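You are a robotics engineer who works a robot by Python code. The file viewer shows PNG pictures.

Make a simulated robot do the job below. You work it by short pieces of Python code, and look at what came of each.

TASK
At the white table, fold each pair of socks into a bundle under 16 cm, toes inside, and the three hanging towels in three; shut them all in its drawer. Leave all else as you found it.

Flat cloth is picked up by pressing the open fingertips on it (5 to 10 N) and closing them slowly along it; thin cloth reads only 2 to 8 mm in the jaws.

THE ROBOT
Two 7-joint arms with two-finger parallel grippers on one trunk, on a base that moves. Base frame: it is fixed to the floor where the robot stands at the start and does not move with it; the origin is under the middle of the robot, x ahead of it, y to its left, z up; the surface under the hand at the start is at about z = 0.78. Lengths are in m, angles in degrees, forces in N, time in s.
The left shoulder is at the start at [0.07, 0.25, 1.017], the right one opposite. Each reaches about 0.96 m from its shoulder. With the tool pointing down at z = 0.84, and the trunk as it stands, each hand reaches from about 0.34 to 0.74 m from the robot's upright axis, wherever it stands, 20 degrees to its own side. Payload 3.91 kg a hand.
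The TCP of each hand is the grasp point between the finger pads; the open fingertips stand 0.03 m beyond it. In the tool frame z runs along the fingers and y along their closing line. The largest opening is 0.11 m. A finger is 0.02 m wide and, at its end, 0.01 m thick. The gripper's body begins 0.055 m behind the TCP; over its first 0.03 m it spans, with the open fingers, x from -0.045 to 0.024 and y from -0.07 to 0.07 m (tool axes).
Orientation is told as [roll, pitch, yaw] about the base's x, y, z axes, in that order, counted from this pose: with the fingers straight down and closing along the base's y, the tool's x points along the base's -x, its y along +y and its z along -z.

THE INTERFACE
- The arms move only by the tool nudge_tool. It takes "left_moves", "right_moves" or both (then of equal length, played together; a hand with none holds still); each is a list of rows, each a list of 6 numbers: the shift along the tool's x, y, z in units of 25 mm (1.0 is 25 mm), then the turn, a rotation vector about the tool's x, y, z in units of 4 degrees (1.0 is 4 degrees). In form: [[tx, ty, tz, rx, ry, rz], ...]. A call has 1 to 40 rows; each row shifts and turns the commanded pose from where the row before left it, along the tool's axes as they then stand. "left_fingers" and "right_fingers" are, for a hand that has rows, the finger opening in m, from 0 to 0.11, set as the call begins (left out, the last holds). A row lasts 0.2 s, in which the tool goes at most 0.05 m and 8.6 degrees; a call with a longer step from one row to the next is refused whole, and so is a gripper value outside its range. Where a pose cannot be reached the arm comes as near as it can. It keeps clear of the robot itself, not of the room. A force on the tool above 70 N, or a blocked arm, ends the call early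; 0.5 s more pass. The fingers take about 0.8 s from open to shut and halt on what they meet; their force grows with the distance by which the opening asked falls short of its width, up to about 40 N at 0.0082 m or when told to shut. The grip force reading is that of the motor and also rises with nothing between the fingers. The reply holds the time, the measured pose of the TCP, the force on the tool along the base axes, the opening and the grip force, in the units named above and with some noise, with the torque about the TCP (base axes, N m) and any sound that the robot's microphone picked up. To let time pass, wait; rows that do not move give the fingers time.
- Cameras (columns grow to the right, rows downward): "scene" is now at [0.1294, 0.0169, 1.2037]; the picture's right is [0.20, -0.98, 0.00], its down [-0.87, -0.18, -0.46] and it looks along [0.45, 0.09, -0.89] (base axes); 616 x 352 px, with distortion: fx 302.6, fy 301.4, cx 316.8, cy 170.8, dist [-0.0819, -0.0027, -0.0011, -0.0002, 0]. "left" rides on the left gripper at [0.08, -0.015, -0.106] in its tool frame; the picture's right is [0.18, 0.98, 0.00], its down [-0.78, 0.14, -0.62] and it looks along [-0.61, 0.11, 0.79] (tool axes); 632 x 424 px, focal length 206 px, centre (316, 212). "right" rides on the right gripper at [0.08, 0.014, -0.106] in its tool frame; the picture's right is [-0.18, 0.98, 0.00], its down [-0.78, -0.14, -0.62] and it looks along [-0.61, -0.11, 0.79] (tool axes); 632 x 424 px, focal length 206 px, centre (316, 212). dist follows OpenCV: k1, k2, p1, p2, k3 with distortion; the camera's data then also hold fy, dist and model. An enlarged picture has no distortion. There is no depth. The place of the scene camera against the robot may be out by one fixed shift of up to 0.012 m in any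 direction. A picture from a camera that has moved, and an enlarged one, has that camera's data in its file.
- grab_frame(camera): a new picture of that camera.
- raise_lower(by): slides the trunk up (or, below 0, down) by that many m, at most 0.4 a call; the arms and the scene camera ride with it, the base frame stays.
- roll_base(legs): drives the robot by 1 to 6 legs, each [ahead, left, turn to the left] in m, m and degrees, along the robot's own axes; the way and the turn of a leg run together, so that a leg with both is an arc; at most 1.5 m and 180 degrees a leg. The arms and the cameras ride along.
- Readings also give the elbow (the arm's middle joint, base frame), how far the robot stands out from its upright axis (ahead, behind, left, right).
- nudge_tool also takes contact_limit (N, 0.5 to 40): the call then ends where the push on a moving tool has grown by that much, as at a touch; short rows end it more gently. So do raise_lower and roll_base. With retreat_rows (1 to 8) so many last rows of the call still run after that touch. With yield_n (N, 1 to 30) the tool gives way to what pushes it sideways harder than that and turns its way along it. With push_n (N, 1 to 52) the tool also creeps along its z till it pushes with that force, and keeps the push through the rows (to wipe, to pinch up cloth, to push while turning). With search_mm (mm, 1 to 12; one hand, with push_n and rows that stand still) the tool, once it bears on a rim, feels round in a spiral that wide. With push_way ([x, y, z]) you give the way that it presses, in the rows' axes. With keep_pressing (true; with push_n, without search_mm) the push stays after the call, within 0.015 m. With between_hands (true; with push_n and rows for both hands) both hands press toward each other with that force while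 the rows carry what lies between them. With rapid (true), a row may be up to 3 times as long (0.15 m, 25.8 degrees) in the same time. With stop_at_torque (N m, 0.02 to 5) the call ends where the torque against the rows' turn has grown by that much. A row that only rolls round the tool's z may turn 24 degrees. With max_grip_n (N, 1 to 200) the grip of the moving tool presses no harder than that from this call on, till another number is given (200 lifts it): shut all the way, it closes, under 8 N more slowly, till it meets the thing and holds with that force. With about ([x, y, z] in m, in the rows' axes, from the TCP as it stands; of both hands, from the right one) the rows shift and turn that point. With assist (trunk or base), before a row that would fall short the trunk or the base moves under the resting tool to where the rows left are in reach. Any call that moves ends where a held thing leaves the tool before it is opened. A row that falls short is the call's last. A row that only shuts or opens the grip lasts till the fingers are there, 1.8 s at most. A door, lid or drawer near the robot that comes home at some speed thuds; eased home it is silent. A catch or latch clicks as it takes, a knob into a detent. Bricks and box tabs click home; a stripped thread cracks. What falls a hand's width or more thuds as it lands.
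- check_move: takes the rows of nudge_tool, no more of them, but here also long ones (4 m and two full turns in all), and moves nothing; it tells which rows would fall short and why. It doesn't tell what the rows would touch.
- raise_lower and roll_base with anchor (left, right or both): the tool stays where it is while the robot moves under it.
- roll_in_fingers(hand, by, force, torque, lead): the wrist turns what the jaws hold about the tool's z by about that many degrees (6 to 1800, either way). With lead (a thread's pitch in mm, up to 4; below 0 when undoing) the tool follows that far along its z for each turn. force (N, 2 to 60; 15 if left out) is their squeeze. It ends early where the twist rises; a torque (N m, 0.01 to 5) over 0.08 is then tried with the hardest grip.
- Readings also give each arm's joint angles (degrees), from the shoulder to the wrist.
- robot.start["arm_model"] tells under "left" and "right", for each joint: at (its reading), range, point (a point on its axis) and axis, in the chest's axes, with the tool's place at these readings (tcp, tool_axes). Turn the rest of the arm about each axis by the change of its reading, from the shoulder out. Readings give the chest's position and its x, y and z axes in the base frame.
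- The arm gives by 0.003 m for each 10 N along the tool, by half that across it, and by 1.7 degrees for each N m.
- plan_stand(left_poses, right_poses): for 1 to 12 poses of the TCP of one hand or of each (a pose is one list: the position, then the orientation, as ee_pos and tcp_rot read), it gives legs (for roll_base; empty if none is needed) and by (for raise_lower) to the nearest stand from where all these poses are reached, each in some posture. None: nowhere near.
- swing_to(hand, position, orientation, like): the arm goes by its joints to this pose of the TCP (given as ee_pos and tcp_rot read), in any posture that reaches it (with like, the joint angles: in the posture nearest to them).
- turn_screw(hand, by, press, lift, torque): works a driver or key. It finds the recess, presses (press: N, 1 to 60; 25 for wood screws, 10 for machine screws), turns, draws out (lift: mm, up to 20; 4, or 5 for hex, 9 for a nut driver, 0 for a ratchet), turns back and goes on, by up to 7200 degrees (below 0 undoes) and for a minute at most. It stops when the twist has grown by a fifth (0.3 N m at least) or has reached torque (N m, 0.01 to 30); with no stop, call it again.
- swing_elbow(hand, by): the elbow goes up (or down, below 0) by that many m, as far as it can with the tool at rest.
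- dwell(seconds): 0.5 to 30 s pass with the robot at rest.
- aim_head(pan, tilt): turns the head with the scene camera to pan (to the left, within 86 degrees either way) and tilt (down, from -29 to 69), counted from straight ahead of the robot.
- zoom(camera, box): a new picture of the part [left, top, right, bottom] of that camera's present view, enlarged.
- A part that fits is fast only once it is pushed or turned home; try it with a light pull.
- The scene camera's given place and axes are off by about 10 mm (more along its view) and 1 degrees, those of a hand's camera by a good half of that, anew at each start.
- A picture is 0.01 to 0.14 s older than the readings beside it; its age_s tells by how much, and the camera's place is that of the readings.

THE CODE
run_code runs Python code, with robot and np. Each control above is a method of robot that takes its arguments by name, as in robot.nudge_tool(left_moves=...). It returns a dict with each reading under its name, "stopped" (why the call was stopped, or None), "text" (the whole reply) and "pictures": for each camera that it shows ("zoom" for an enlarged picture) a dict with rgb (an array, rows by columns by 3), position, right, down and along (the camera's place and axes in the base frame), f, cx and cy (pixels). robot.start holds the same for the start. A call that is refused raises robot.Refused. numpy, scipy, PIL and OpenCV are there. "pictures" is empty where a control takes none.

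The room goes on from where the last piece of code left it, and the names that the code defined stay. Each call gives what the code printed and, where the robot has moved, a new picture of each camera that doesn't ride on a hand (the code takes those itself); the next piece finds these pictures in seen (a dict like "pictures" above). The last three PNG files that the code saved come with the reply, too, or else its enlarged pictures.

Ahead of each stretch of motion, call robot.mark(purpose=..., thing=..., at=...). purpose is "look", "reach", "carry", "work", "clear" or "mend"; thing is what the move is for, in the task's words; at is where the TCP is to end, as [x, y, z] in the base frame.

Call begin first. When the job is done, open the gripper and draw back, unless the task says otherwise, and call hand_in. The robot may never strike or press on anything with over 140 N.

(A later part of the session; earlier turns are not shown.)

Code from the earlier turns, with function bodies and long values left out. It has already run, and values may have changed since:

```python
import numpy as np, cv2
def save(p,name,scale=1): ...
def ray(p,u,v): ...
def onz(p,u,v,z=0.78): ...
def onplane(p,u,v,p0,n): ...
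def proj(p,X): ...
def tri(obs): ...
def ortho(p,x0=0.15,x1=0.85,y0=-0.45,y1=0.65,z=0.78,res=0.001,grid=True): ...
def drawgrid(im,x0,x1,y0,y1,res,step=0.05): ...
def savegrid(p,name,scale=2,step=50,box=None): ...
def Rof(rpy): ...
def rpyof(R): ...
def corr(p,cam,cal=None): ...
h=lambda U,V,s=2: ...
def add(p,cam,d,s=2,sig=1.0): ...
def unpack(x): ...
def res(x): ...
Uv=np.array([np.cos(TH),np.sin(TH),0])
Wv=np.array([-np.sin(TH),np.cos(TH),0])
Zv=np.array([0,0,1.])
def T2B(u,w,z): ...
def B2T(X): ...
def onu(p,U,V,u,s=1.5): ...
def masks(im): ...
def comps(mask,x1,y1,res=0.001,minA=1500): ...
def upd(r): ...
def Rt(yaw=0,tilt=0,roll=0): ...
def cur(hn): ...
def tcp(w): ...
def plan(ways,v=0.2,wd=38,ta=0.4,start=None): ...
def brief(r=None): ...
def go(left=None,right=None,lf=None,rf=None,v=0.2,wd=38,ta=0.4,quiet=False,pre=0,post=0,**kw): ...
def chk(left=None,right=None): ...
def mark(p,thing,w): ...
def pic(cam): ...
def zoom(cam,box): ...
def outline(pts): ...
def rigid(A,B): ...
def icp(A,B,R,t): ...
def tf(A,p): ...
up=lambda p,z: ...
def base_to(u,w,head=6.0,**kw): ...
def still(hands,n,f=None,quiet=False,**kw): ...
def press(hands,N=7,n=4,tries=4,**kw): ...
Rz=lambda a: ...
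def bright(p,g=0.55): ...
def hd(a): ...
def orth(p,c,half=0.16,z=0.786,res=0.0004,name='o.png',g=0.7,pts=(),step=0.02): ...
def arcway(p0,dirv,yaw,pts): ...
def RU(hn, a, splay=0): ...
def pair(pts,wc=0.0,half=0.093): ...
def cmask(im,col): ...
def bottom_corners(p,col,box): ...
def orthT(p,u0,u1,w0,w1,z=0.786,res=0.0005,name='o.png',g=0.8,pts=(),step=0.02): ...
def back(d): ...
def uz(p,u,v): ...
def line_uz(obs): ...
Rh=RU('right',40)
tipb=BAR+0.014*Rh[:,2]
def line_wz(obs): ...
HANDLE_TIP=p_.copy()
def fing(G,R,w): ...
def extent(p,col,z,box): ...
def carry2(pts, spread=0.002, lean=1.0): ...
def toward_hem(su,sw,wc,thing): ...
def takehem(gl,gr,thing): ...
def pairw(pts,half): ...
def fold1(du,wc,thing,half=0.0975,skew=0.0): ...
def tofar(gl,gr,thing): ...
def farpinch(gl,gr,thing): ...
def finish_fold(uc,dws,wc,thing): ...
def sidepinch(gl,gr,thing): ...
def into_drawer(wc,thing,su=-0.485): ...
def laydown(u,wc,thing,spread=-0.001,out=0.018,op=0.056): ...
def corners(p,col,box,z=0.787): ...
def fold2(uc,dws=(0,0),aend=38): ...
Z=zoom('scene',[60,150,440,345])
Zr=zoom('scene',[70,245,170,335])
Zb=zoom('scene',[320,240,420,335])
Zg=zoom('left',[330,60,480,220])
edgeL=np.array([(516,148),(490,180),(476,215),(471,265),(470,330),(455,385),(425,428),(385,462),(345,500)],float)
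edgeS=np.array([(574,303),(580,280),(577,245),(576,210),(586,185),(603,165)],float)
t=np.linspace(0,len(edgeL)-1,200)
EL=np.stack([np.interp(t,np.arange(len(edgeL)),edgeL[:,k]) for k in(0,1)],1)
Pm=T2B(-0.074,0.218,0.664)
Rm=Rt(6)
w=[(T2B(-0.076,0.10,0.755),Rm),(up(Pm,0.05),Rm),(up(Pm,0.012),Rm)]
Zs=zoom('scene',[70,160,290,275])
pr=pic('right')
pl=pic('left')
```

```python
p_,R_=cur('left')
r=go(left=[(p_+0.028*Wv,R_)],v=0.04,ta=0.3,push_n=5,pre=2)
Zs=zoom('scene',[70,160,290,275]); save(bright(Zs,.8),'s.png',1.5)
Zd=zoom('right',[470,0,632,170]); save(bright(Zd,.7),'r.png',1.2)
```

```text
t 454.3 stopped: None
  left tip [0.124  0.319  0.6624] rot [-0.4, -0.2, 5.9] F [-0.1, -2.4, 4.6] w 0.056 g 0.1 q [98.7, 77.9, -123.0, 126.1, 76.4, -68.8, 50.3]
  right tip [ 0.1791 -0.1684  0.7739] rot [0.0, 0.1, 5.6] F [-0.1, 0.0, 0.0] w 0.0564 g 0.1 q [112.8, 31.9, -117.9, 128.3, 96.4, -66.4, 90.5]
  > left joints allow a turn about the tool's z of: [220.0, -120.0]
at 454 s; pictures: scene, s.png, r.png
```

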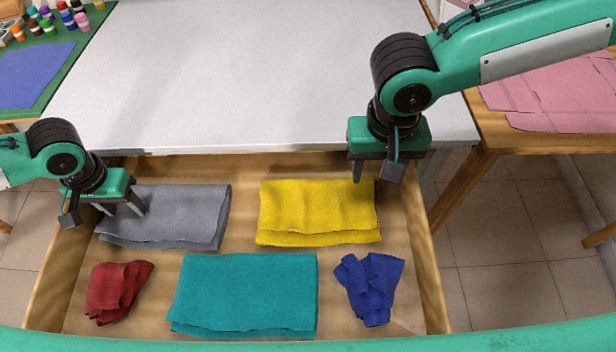

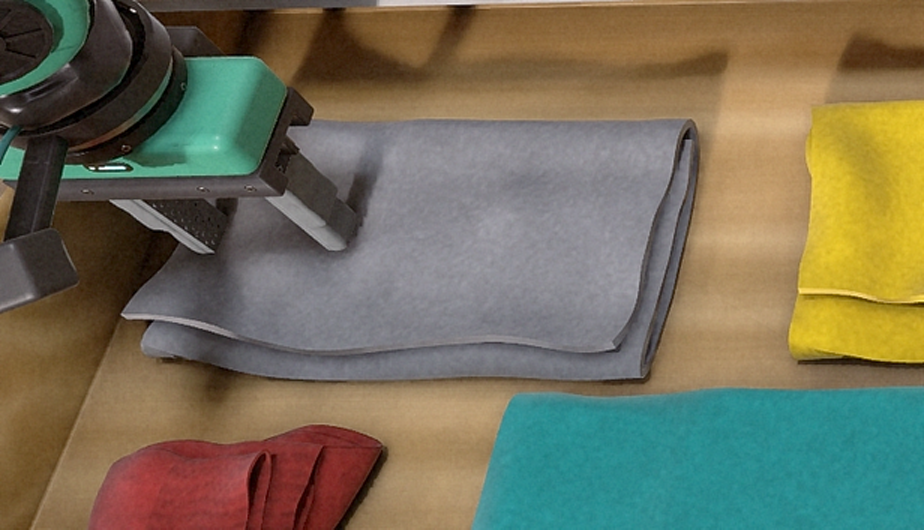

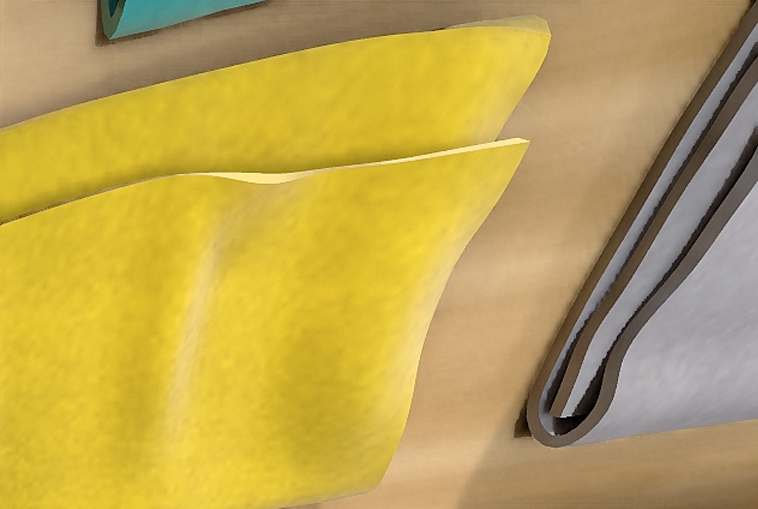

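```python
pL,RLc=cur('left'); pR,RRc=cur('right')
mark("clear","folded left towel",(up(pL,0.2),RLc))
wl=[(pL+0.05*Zv-0.005*Wv,RLc),(pL+0.20*Zv-0.04*Wv+0.0*Uv,Rt(6))]
wr=[(pR+0.02*Zv,Rt(28)),(pR+0.045*Zv+0.07*Wv-0.005*Uv,RU('right',8))]
rr_=chk(wl,wr)
if 'every row is in reach' in rr_['text']:
    r=go(left=wl,right=wr,rf=0.036,v=0.16)
    mark("reach","drawer",(HANDLE_TIP,Rh))
    r=base_to(-0.79,0.02)
    r=upd(robot.aim_head(pan=0,tilt=46)); brief(r)
    PS=pic('scene'); save(PS,'s.png',2); pr=pic('right'); save(bright(pr,.8),'r.png',1.5)
    print(B2T(cur('right')[0]),B2T(HANDLE_TIP))
```

```text
every row is in reach
t 458.2 stopped: None
  left tip [0.1284 0.2796 0.86  ] rot [0.2, 0.0, 6.3] F [-0.3, -0.3, 0.1] w 0.056 g 0.0 q [116.8, 75.8, -107.2, 131.2, 100.3, -92.5, 55.1]
  right tip [ 0.1671 -0.0996  0.8183] rot [-7.9, 0.2, 96.2] F [0.3, 0.1, 0.2] w 0.0363 g 0.0 q [113.9, 22.1, -108.8, 127.9, 94.2, -71.3, 12.3]
  > left joints allow a turn about the tool's z of: [220.0, -110.0]
  > right joints allow a turn about the tool's z of: [160.0, -180.0]
base [-0.788  0.015] 6.2 None
t 461.9 stopped: None
  left tip [-0.1905  0.4041  0.8603] rot [0.2, 0.0, 6.8] F [-0.3, -0.3, 0.2] w 0.056 g 0.1 q [116.8, 75.8, -107.2, 131.3, 100.3, -92.5, 55.2]
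  right tip [-0.1483  0.0261  0.8186] rot [-7.9, 0.2, 96.7] F [0.1, 0.2, 0.3] w 0.0363 g 0.1 q [114.0, 22.1, -108.7, 127.9, 94.2, -71.3, 12.3]
[-0.3758 -0.0176  0.8186] [-0.3784 -0.0006  0.6879]
at 462 s; pictures: scene, s.png, r.png
```

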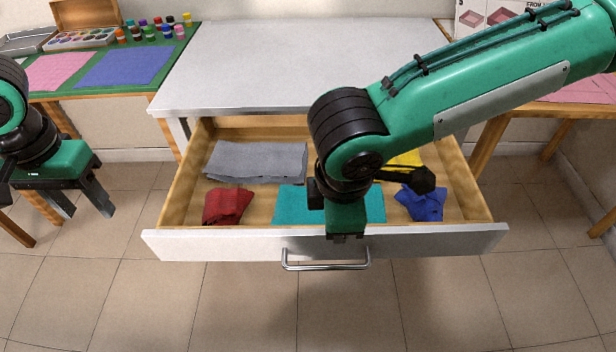

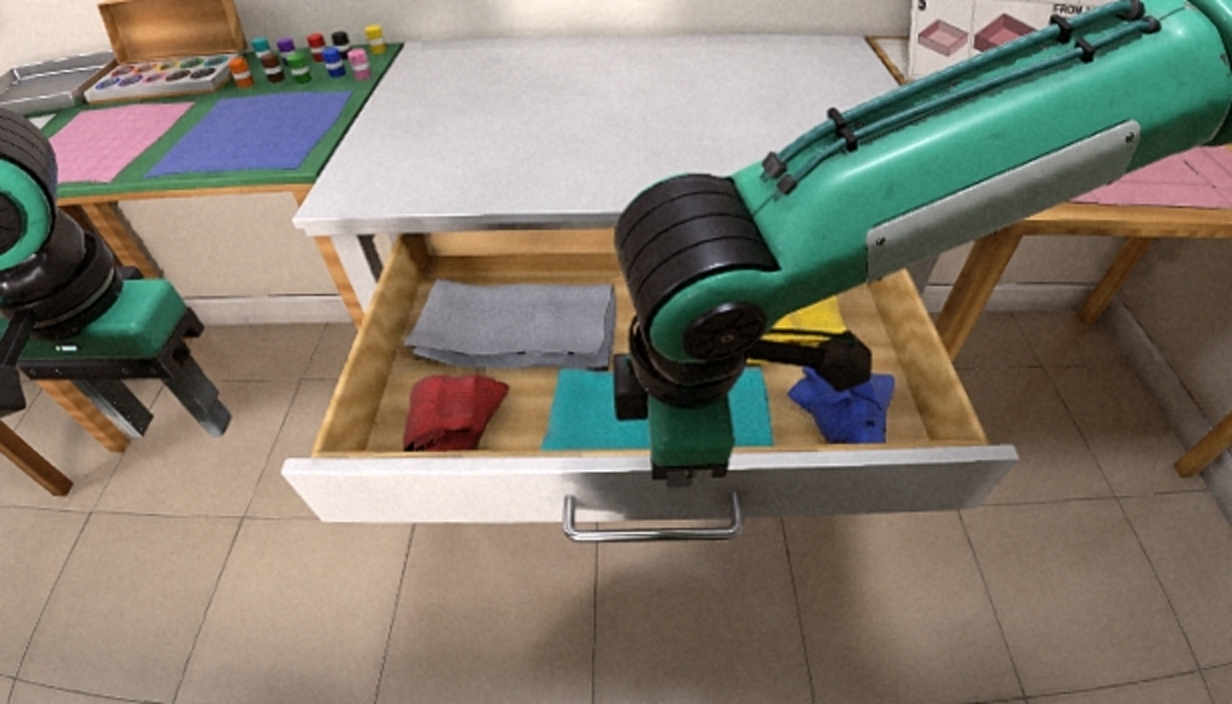

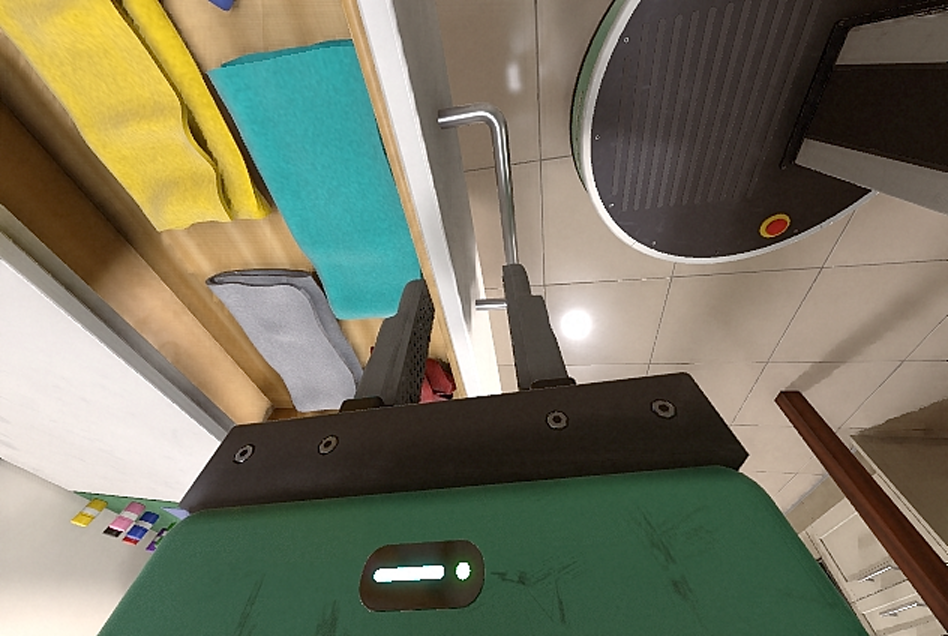

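```python
PS2=pic('scene'); pr2=pic('right')
save(PS2,'ps2.png',2); save(pr2,'pr2.png',1.5)
print(cur('right'), B2T(cur('right')[0]))
print('HANDLE_TIP',HANDLE_TIP,B2T(HANDLE_TIP),'tipb',tipb,B2T(tipb))
```

```text
(array([-0.1483,  0.0261,  0.8186]), array([[ 0.1167, -0.9837,  0.1369],
       [-0.9932, -0.116 ,  0.0126],
       [ 0.0035, -0.1374, -0.9905]])) [-0.3758 -0.0176  0.8186]
HANDLE_TIP [-0.1527  0.0427  0.6879] [-0.3784 -0.0006  0.6879] tipb [0.2046 0.0788 0.6885] [-0.0192 -0.002   0.6885]
at 462 s; pictures: ps2.png, pr2.png
```

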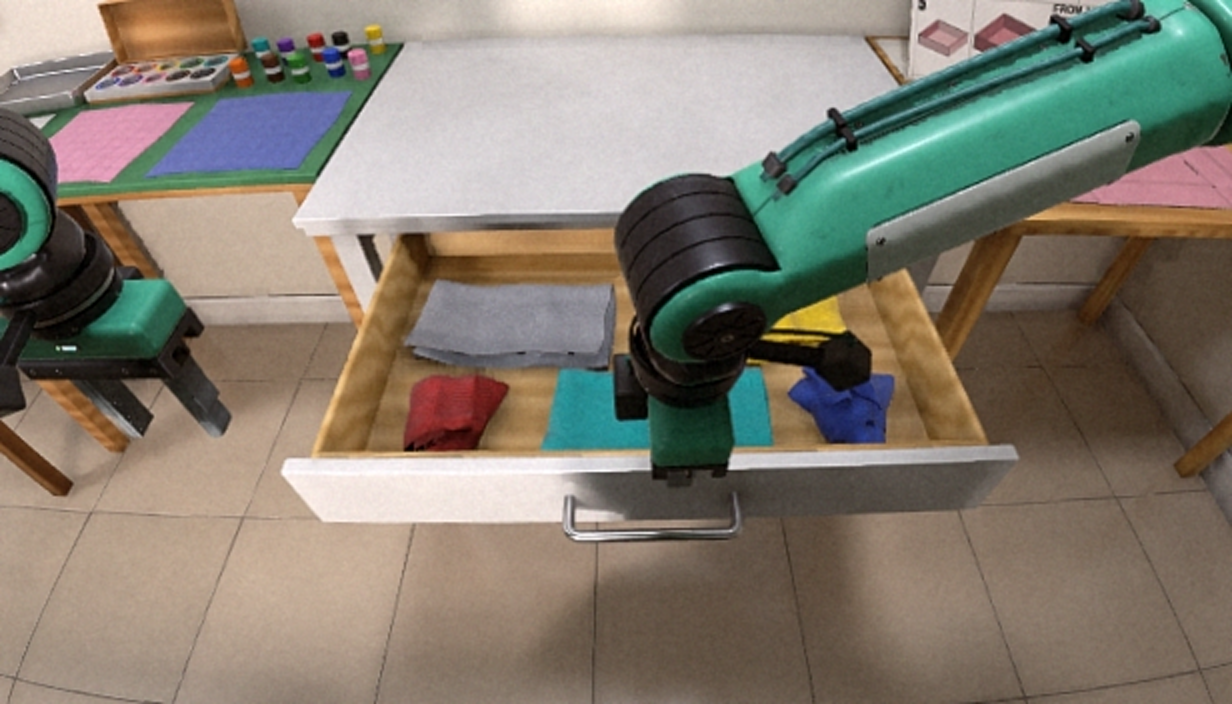

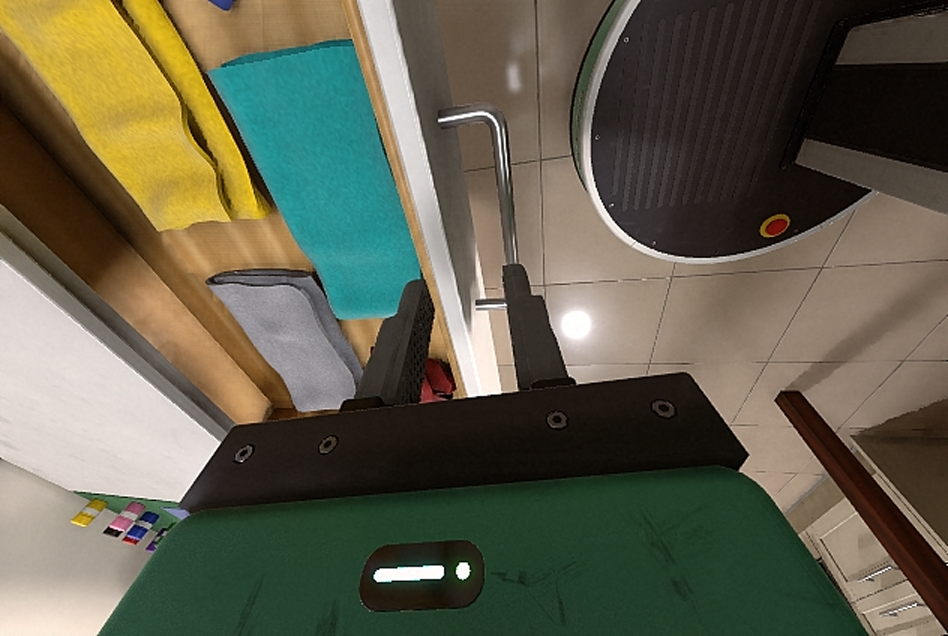

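```python
print(line_uz([(PS2,*h(650,535,2)),(pr2,*h(506,200,1.5))]))
# front panel's top outer edge
print(line_uz([(PS2,*h(600,466,2)),(pr2,*h(431,200,1.5))]))
zt=Rh[:,2]
print('tool z',zt, 'in table', zt@Uv, zt@Wv, zt[2])
path=[(HANDLE_TIP-0.055*Uv+0.075*Zv,RU('right',28)),(HANDLE_TIP-0.04*zt,Rh),(HANDLE_TIP,Rh),(tipb,Rh)]
r=chk(right=path)
```

```text
(array([-0.3865,  0.6908]), array([0., 0.]))
(array([-0.3416,  0.7421]), array([0., 0.]))
tool z [ 0.6393  0.0672 -0.766 ] in table 0.6427876096865394 -2.930137888170733e-17 -0.7660444431189781
every row is in reach
at 462 s; pictures: scene
```

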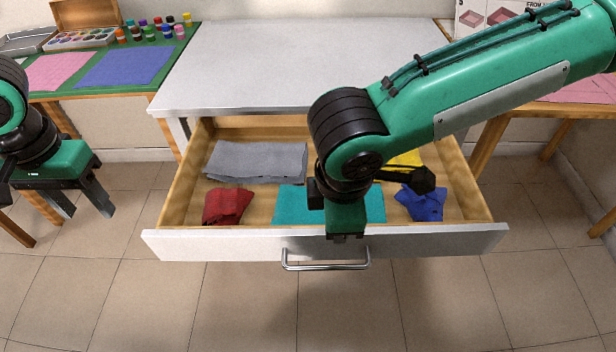

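```python
mark('reach','drawer',(HANDLE_TIP,Rh))
r=go(right=[(HANDLE_TIP-0.026*Uv+0.075*Zv-0.006*Wv,RU('right',24)),(HANDLE_TIP-0.03*zt,Rh)],v=0.15)
if not r['stopped']:
    r=go(right=[(HANDLE_TIP,Rh)],v=0.03,contact_limit=8)
if not r['stopped']:
    r=still(['right'],1,f=0.0,max_grip_n=35)
print(B2T(cur('right')[0]))
save(pic('right'),'pr3.png',1.5)
```

```text
t 463.7 stopped: None
  left tip [-0.1906  0.4039  0.8604] rot [0.2, 0.0, 6.8] F [-0.3, -0.8, 0.1] w 0.056 g 0.1 q [116.8, 75.7, -107.2, 131.3, 100.3, -92.5, 55.3]
  right tip [-0.1724  0.0409  0.7113] rot [-39.9, 0.1, 95.9] F [0.9, 1.5, 0.4] w 0.0363 g 0.0 q [103.7, -1.1, -127.0, 137.2, 46.4, -88.1, 58.3]
  > right joints allow a turn about the tool's z of: [150.0, -80.0]
t 465.6 stopped: None
  left tip [-0.1905  0.404   0.8603] rot [0.2, 0.0, 6.8] F [-0.2, -0.7, 0.3] w 0.056 g 0.0 q [116.8, 75.7, -107.2, 131.3, 100.3, -92.5, 55.3]
  right tip [-0.1521  0.0423  0.6876] rot [-39.8, 0.2, 95.9] F [0.7, 1.5, 0.5] w 0.0363 g 0.0 q [102.3, -0.5, -130.5, 133.7, 43.0, -84.9, 57.1]
  > right joints allow a turn about the tool's z of: [230.0, -80.0]
t 466.8 stopped: None
  left tip [-0.1907  0.4038  0.8605] rot [0.2, -0.1, 6.8] F [-0.3, -0.7, 0.2] w 0.056 g 0.0 q [116.8, 75.7, -107.2, 131.3, 100.3, -92.5, 55.3]
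  right tip [-0.1523  0.0424  0.6872] rot [-40.0, -0.1, 96.2] F [-1.3, -1.4, 0.1] w 0.0118 g 32.7 q [102.2, -0.4, -130.7, 133.8, 42.4, -84.8, 57.2]
  > right joints allow a turn about the tool's z of: [230.0, -80.0]
[-0.3781 -0.0009  0.6872]
at 467 s; pictures: scene, pr3.png
```

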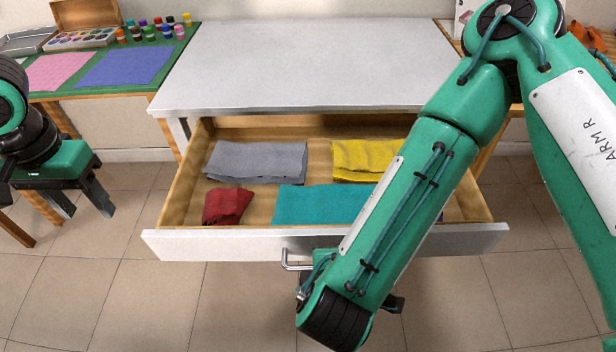

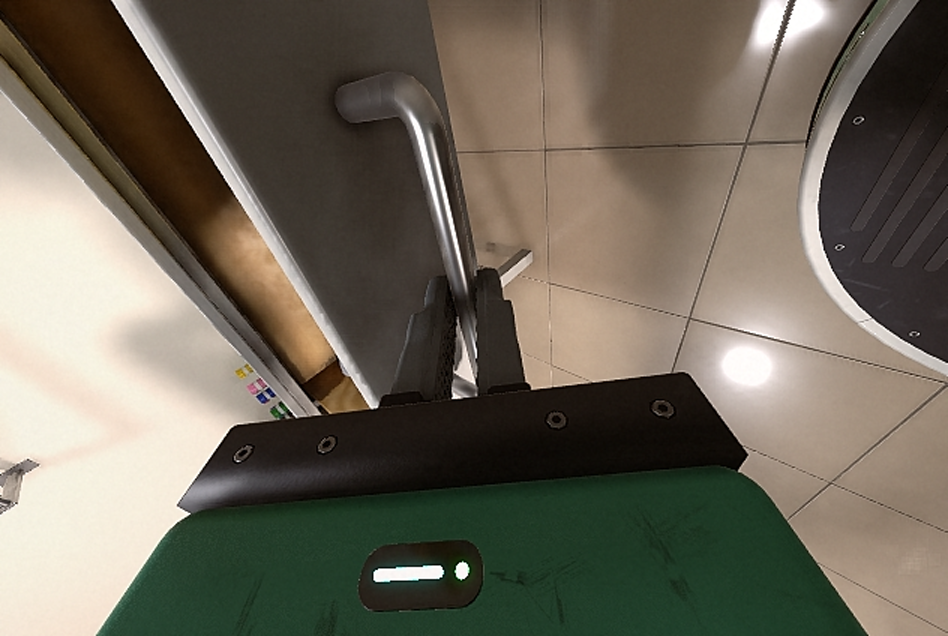

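```python
mark('work','drawer',(tipb,Rh))
r=go(right=[(tipb-0.028*Uv,Rh)],v=0.08,ta=0.7,yield_n=8)
print(B2T(cur('right')[0]))
print(r['text'])
```

```text
t 472.3 stopped: None
  left tip [-0.1908  0.4038  0.8606] rot [0.2, -0.1, 6.8] F [-0.5, -0.4, 0.2] w 0.056 g 0.1 q [116.8, 75.7, -107.2, 131.2, 100.3, -92.5, 55.2]
  right tip [0.1695 0.0755 0.6882] rot [-38.5, 0.0, 95.9] F [-14.0, -2.2, -1.3] w 0.0118 g 32.4 q [101.2, 8.1, -130.6, 86.0, 57.0, -49.1, 11.3]
  > right joints allow a turn about the tool's z of: [240.0, -190.0]
[-0.0546 -0.0016  0.6882]
clock: 472.3
left_ee_pos: [-0.1908, 0.4037, 0.8906]
left_tcp_rot: [0.2, -0.1, 6.8]
left_ft_force: [-0.5, -0.4, 0.2]
left_ft_torque: [0.05, -0.08, 0.01]
left_width: 0.056
left_grip_force: 0.1
left_joint angles: [116.8, 75.7, -107.2, 131.2, 100.3, -92.5, 55.2]
left_elbow: [-0.4531, 0.6649, 1.0629]
right_ee_pos: [0.1509, 0.0736, 0.7117]
right_tcp_rot: [-38.5, 0.0, 95.9]
right_ft_force: [-14.0, -2.2, -1.3]
right_ft_torque: [-0.16, 0.28, -0.17]
right_width: 0.0118
right_grip_force: 32.4
right_joint angles: [101.2, 8.1, -130.6, 86.0, 57.0, -49.1, 11.3]
right_elbow: [-0.068, -0.2219, 1.08]
right joints allow a turn about the tool's z of: [240.0, -190.0]
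trunk travel left (down, up): [-0.45, 0.49]
robot x, y, heading: [-0.5617, 0.0154, 6.2]
stands out: [0.74, 0.29, 0.71, 0.37]
chest position: [-0.5578, 0.0183, 1.0153]
chest axes: [[0.994, 0.1091, -0.0025], [-0.1091, 0.994, -0.0012], [0.0024, 0.0015, 1.0]]
head pan, tilt: [0.0, 46.0]
at 473 s; pictures: scene
```

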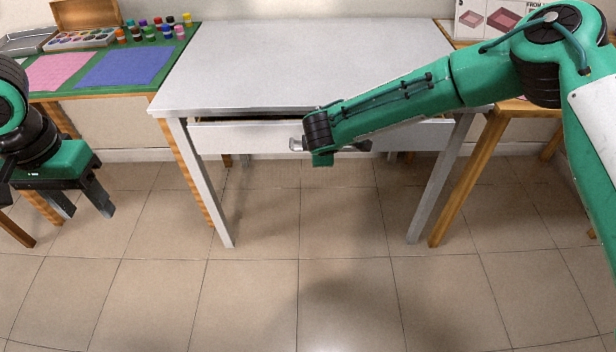

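```python
p,R=cur('right')
r=go(right=[(p+0.044*Uv,R)],v=0.018,ta=0.3,contact_limit=13)
print(B2T(cur('right')[0]))
print(r['text'])
save(pic('right'),'pr4.png',1.5)
save(zoom('scene',[140,70,500,200]),'z4.png',1.5)
```

```text
t 475.9 stopped: stopped in row 14 (right hand): the force on the tool changed by as much as was asked; the commanded pose now lies on the row's line, as far along as the tool got
  left tip [-0.1902  0.4042  0.8603] rot [0.2, 0.0, 6.8] F [-0.3, -0.5, 0.3] w 0.056 g 0.1 q [116.8, 75.8, -107.2, 131.3, 100.3, -92.5, 55.3]
  right tip [0.2052 0.0791 0.6883] rot [-38.1, 0.0, 95.7] F [-3.0, -1.3, 0.2] w 0.0118 g 32.4 q [95.4, 10.0, -122.5, 78.4, 57.5, -51.5, 0.5]
  > right joints allow a turn about the tool's z of: [240.0, -180.0]
  > heard: thud
  > stopped in row 14 (right hand): the force on the tool changed by as much as was asked; the commanded pose now lies on the row's line, as far along as the tool got
[-0.0186 -0.0018  0.6883]
clock: 475.9
left_ee_pos: [-0.1902, 0.4041, 0.8903]
left_tcp_rot: [0.2, 0.0, 6.8]
left_ft_force: [-0.3, -0.5, 0.3]
left_ft_torque: [0.07, -0.05, -0.01]
left_width: 0.056
left_grip_force: 0.1
left_joint angles: [116.8, 75.8, -107.2, 131.3, 100.3, -92.5, 55.3]
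left_elbow: [-0.454, 0.666, 1.0631]
right_ee_pos: [0.1868, 0.0773, 0.7119]
right_tcp_rot: [-38.1, 0.0, 95.7]
right_ft_force: [-3.0, -1.3, 0.2]
right_ft_torque: [-0.14, 0.29, -0.14]
right_width: 0.0118
right_grip_force: 32.4
right_joint angles: [95.4, 10.0, -122.5, 78.4, 57.5, -51.5, 0.5]
right_elbow: [-0.063, -0.2329, 1.0419]
right joints allow a turn about the tool's z of: [240.0, -180.0]
trunk travel left (down, up): [-0.451, 0.489]
robot x, y, heading: [-0.5613, 0.0155, 6.2]
stands out: [0.78, 0.29, 0.71, 0.38]
chest position: [-0.5565, 0.0184, 1.0155]
chest axes: [[0.994, 0.1095, -0.0034], [-0.1095, 0.994, -0.0012], [0.0033, 0.0016, 1.0]]
head pan, tilt: [0.0, 46.0]
heard: thud
stopped in row 14 (right hand): the force on the tool changed by as much as was asked; the commanded pose now lies on the row's line, as far along as the tool got
at 476 s; pictures: scene, pr4.png, z4.png
```

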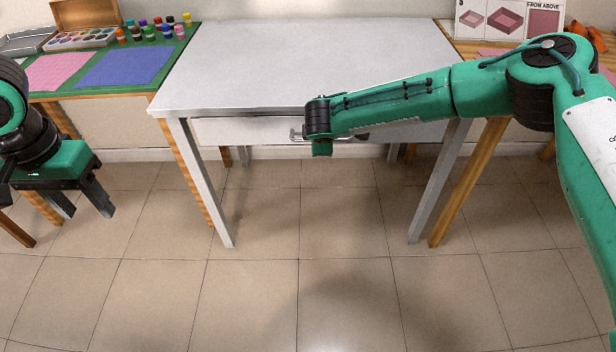

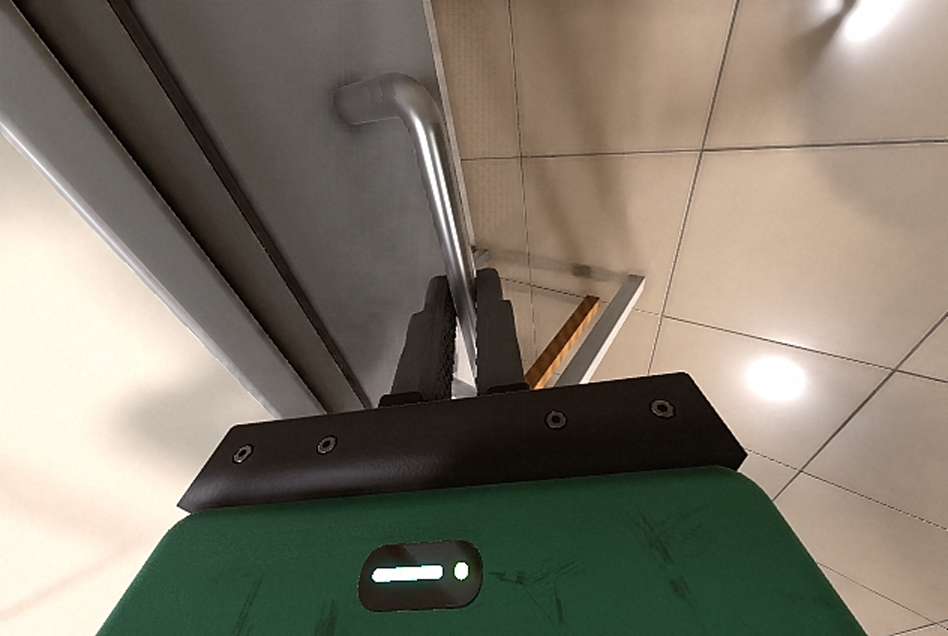

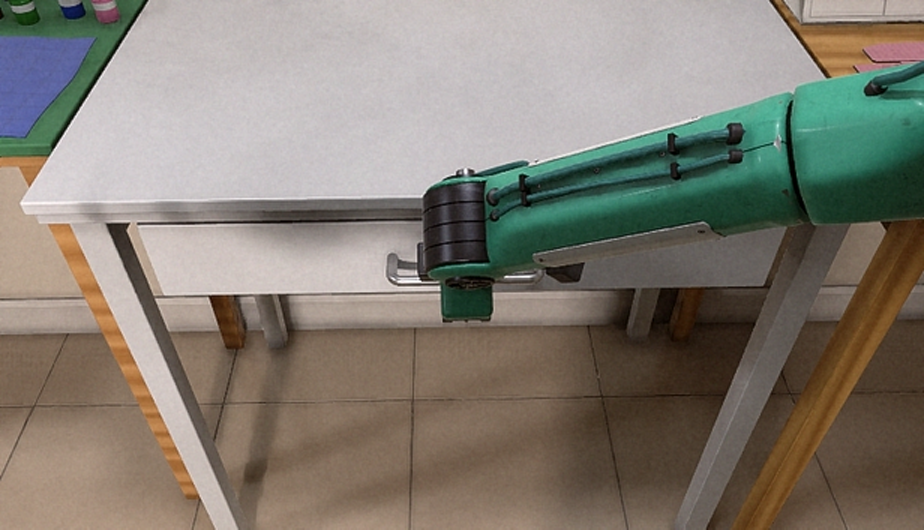

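```python
p,R=cur('right')
end=(p-0.13*zt-0.06*Uv-0.06*Wv+0.03*Zv,RU('right',30))
mark('clear','drawer',end)
r=go(right=[(p-0.05*zt,R),end],rf=0.036,v=0.15,ta=0.5,pre=3)
print(B2T(cur('right')[0]))
save(pic('right'),'pr5.png',1.5)
save(zoom('scene',[140,70,500,200]),'z5.png',1.5)
save(pic('left'),'pl5.png',1.5)
```

```text
t 480.0 stopped: None
  left tip [-0.1905  0.404   0.8603] rot [0.2, 0.0, 6.8] F [-0.2, -0.6, 0.1] w 0.056 g 0.0 q [116.8, 75.8, -107.2, 131.3, 100.3, -92.5, 55.2]
  right tip [0.0669 0.0032 0.8176] rot [-31.2, 0.0, 96.2] F [0.4, 0.9, 0.4] w 0.0357 g 0.0 q [112.9, 26.4, -118.4, 111.7, 69.2, -63.9, 2.3]
  > right joints allow a turn about the tool's z of: [180.0, -180.0]
[-0.1641 -0.0628  0.8176]
at 480 s; pictures: scene, pr5.png, z5.png, pl5.png
```

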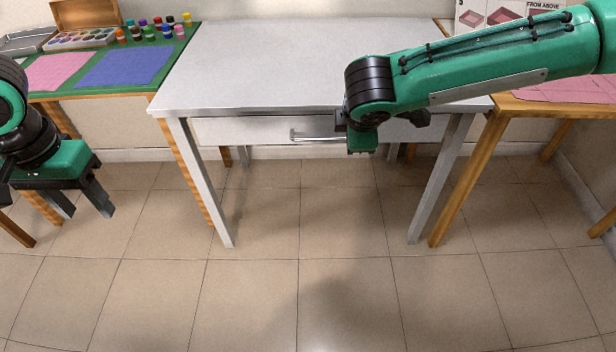

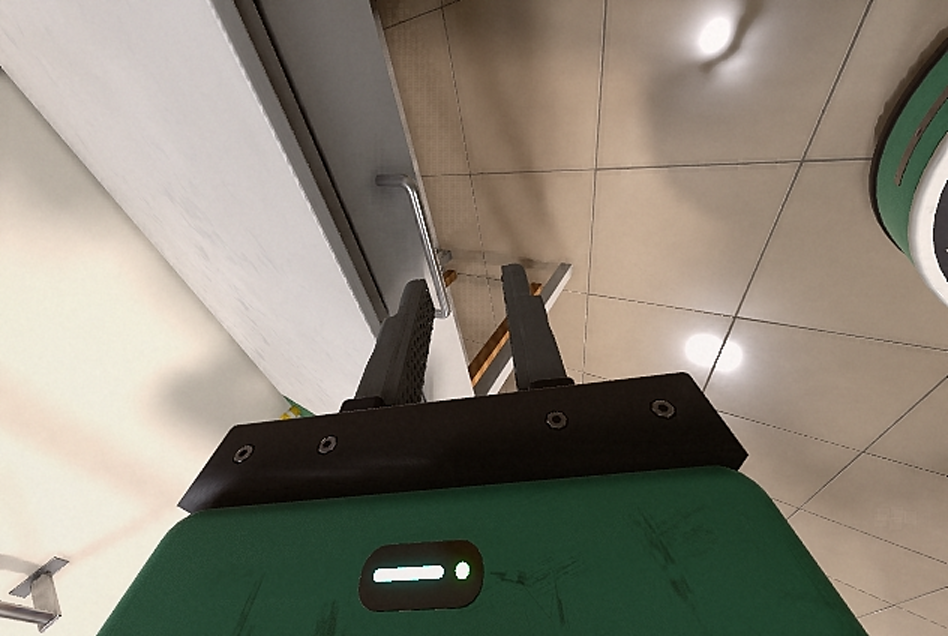

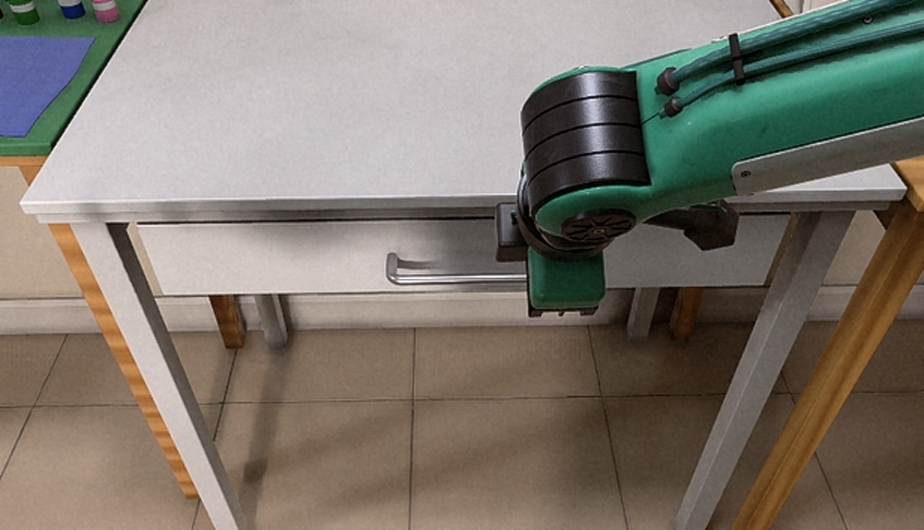

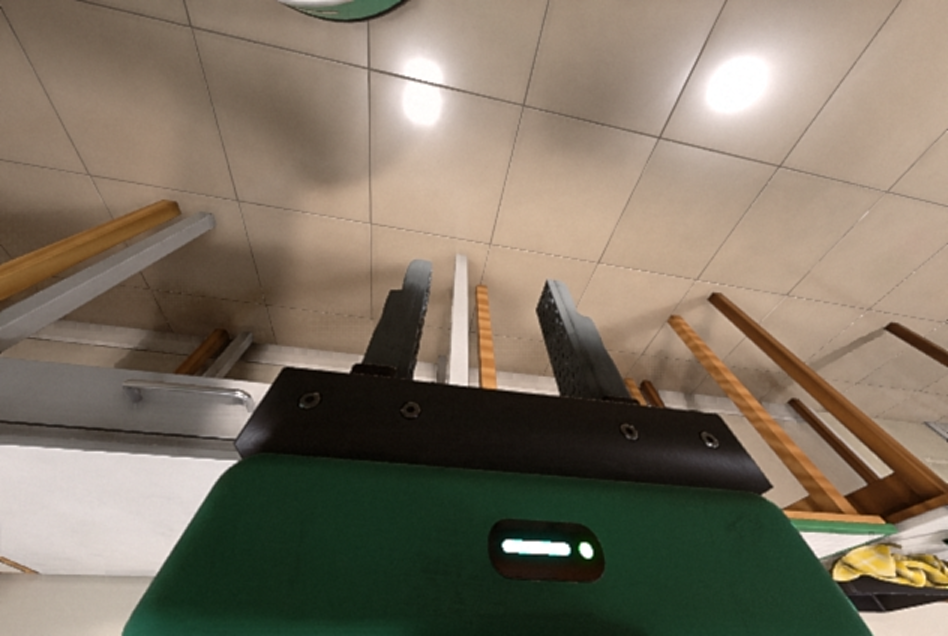

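Request:
hand_in()

```text
Handed in.
```

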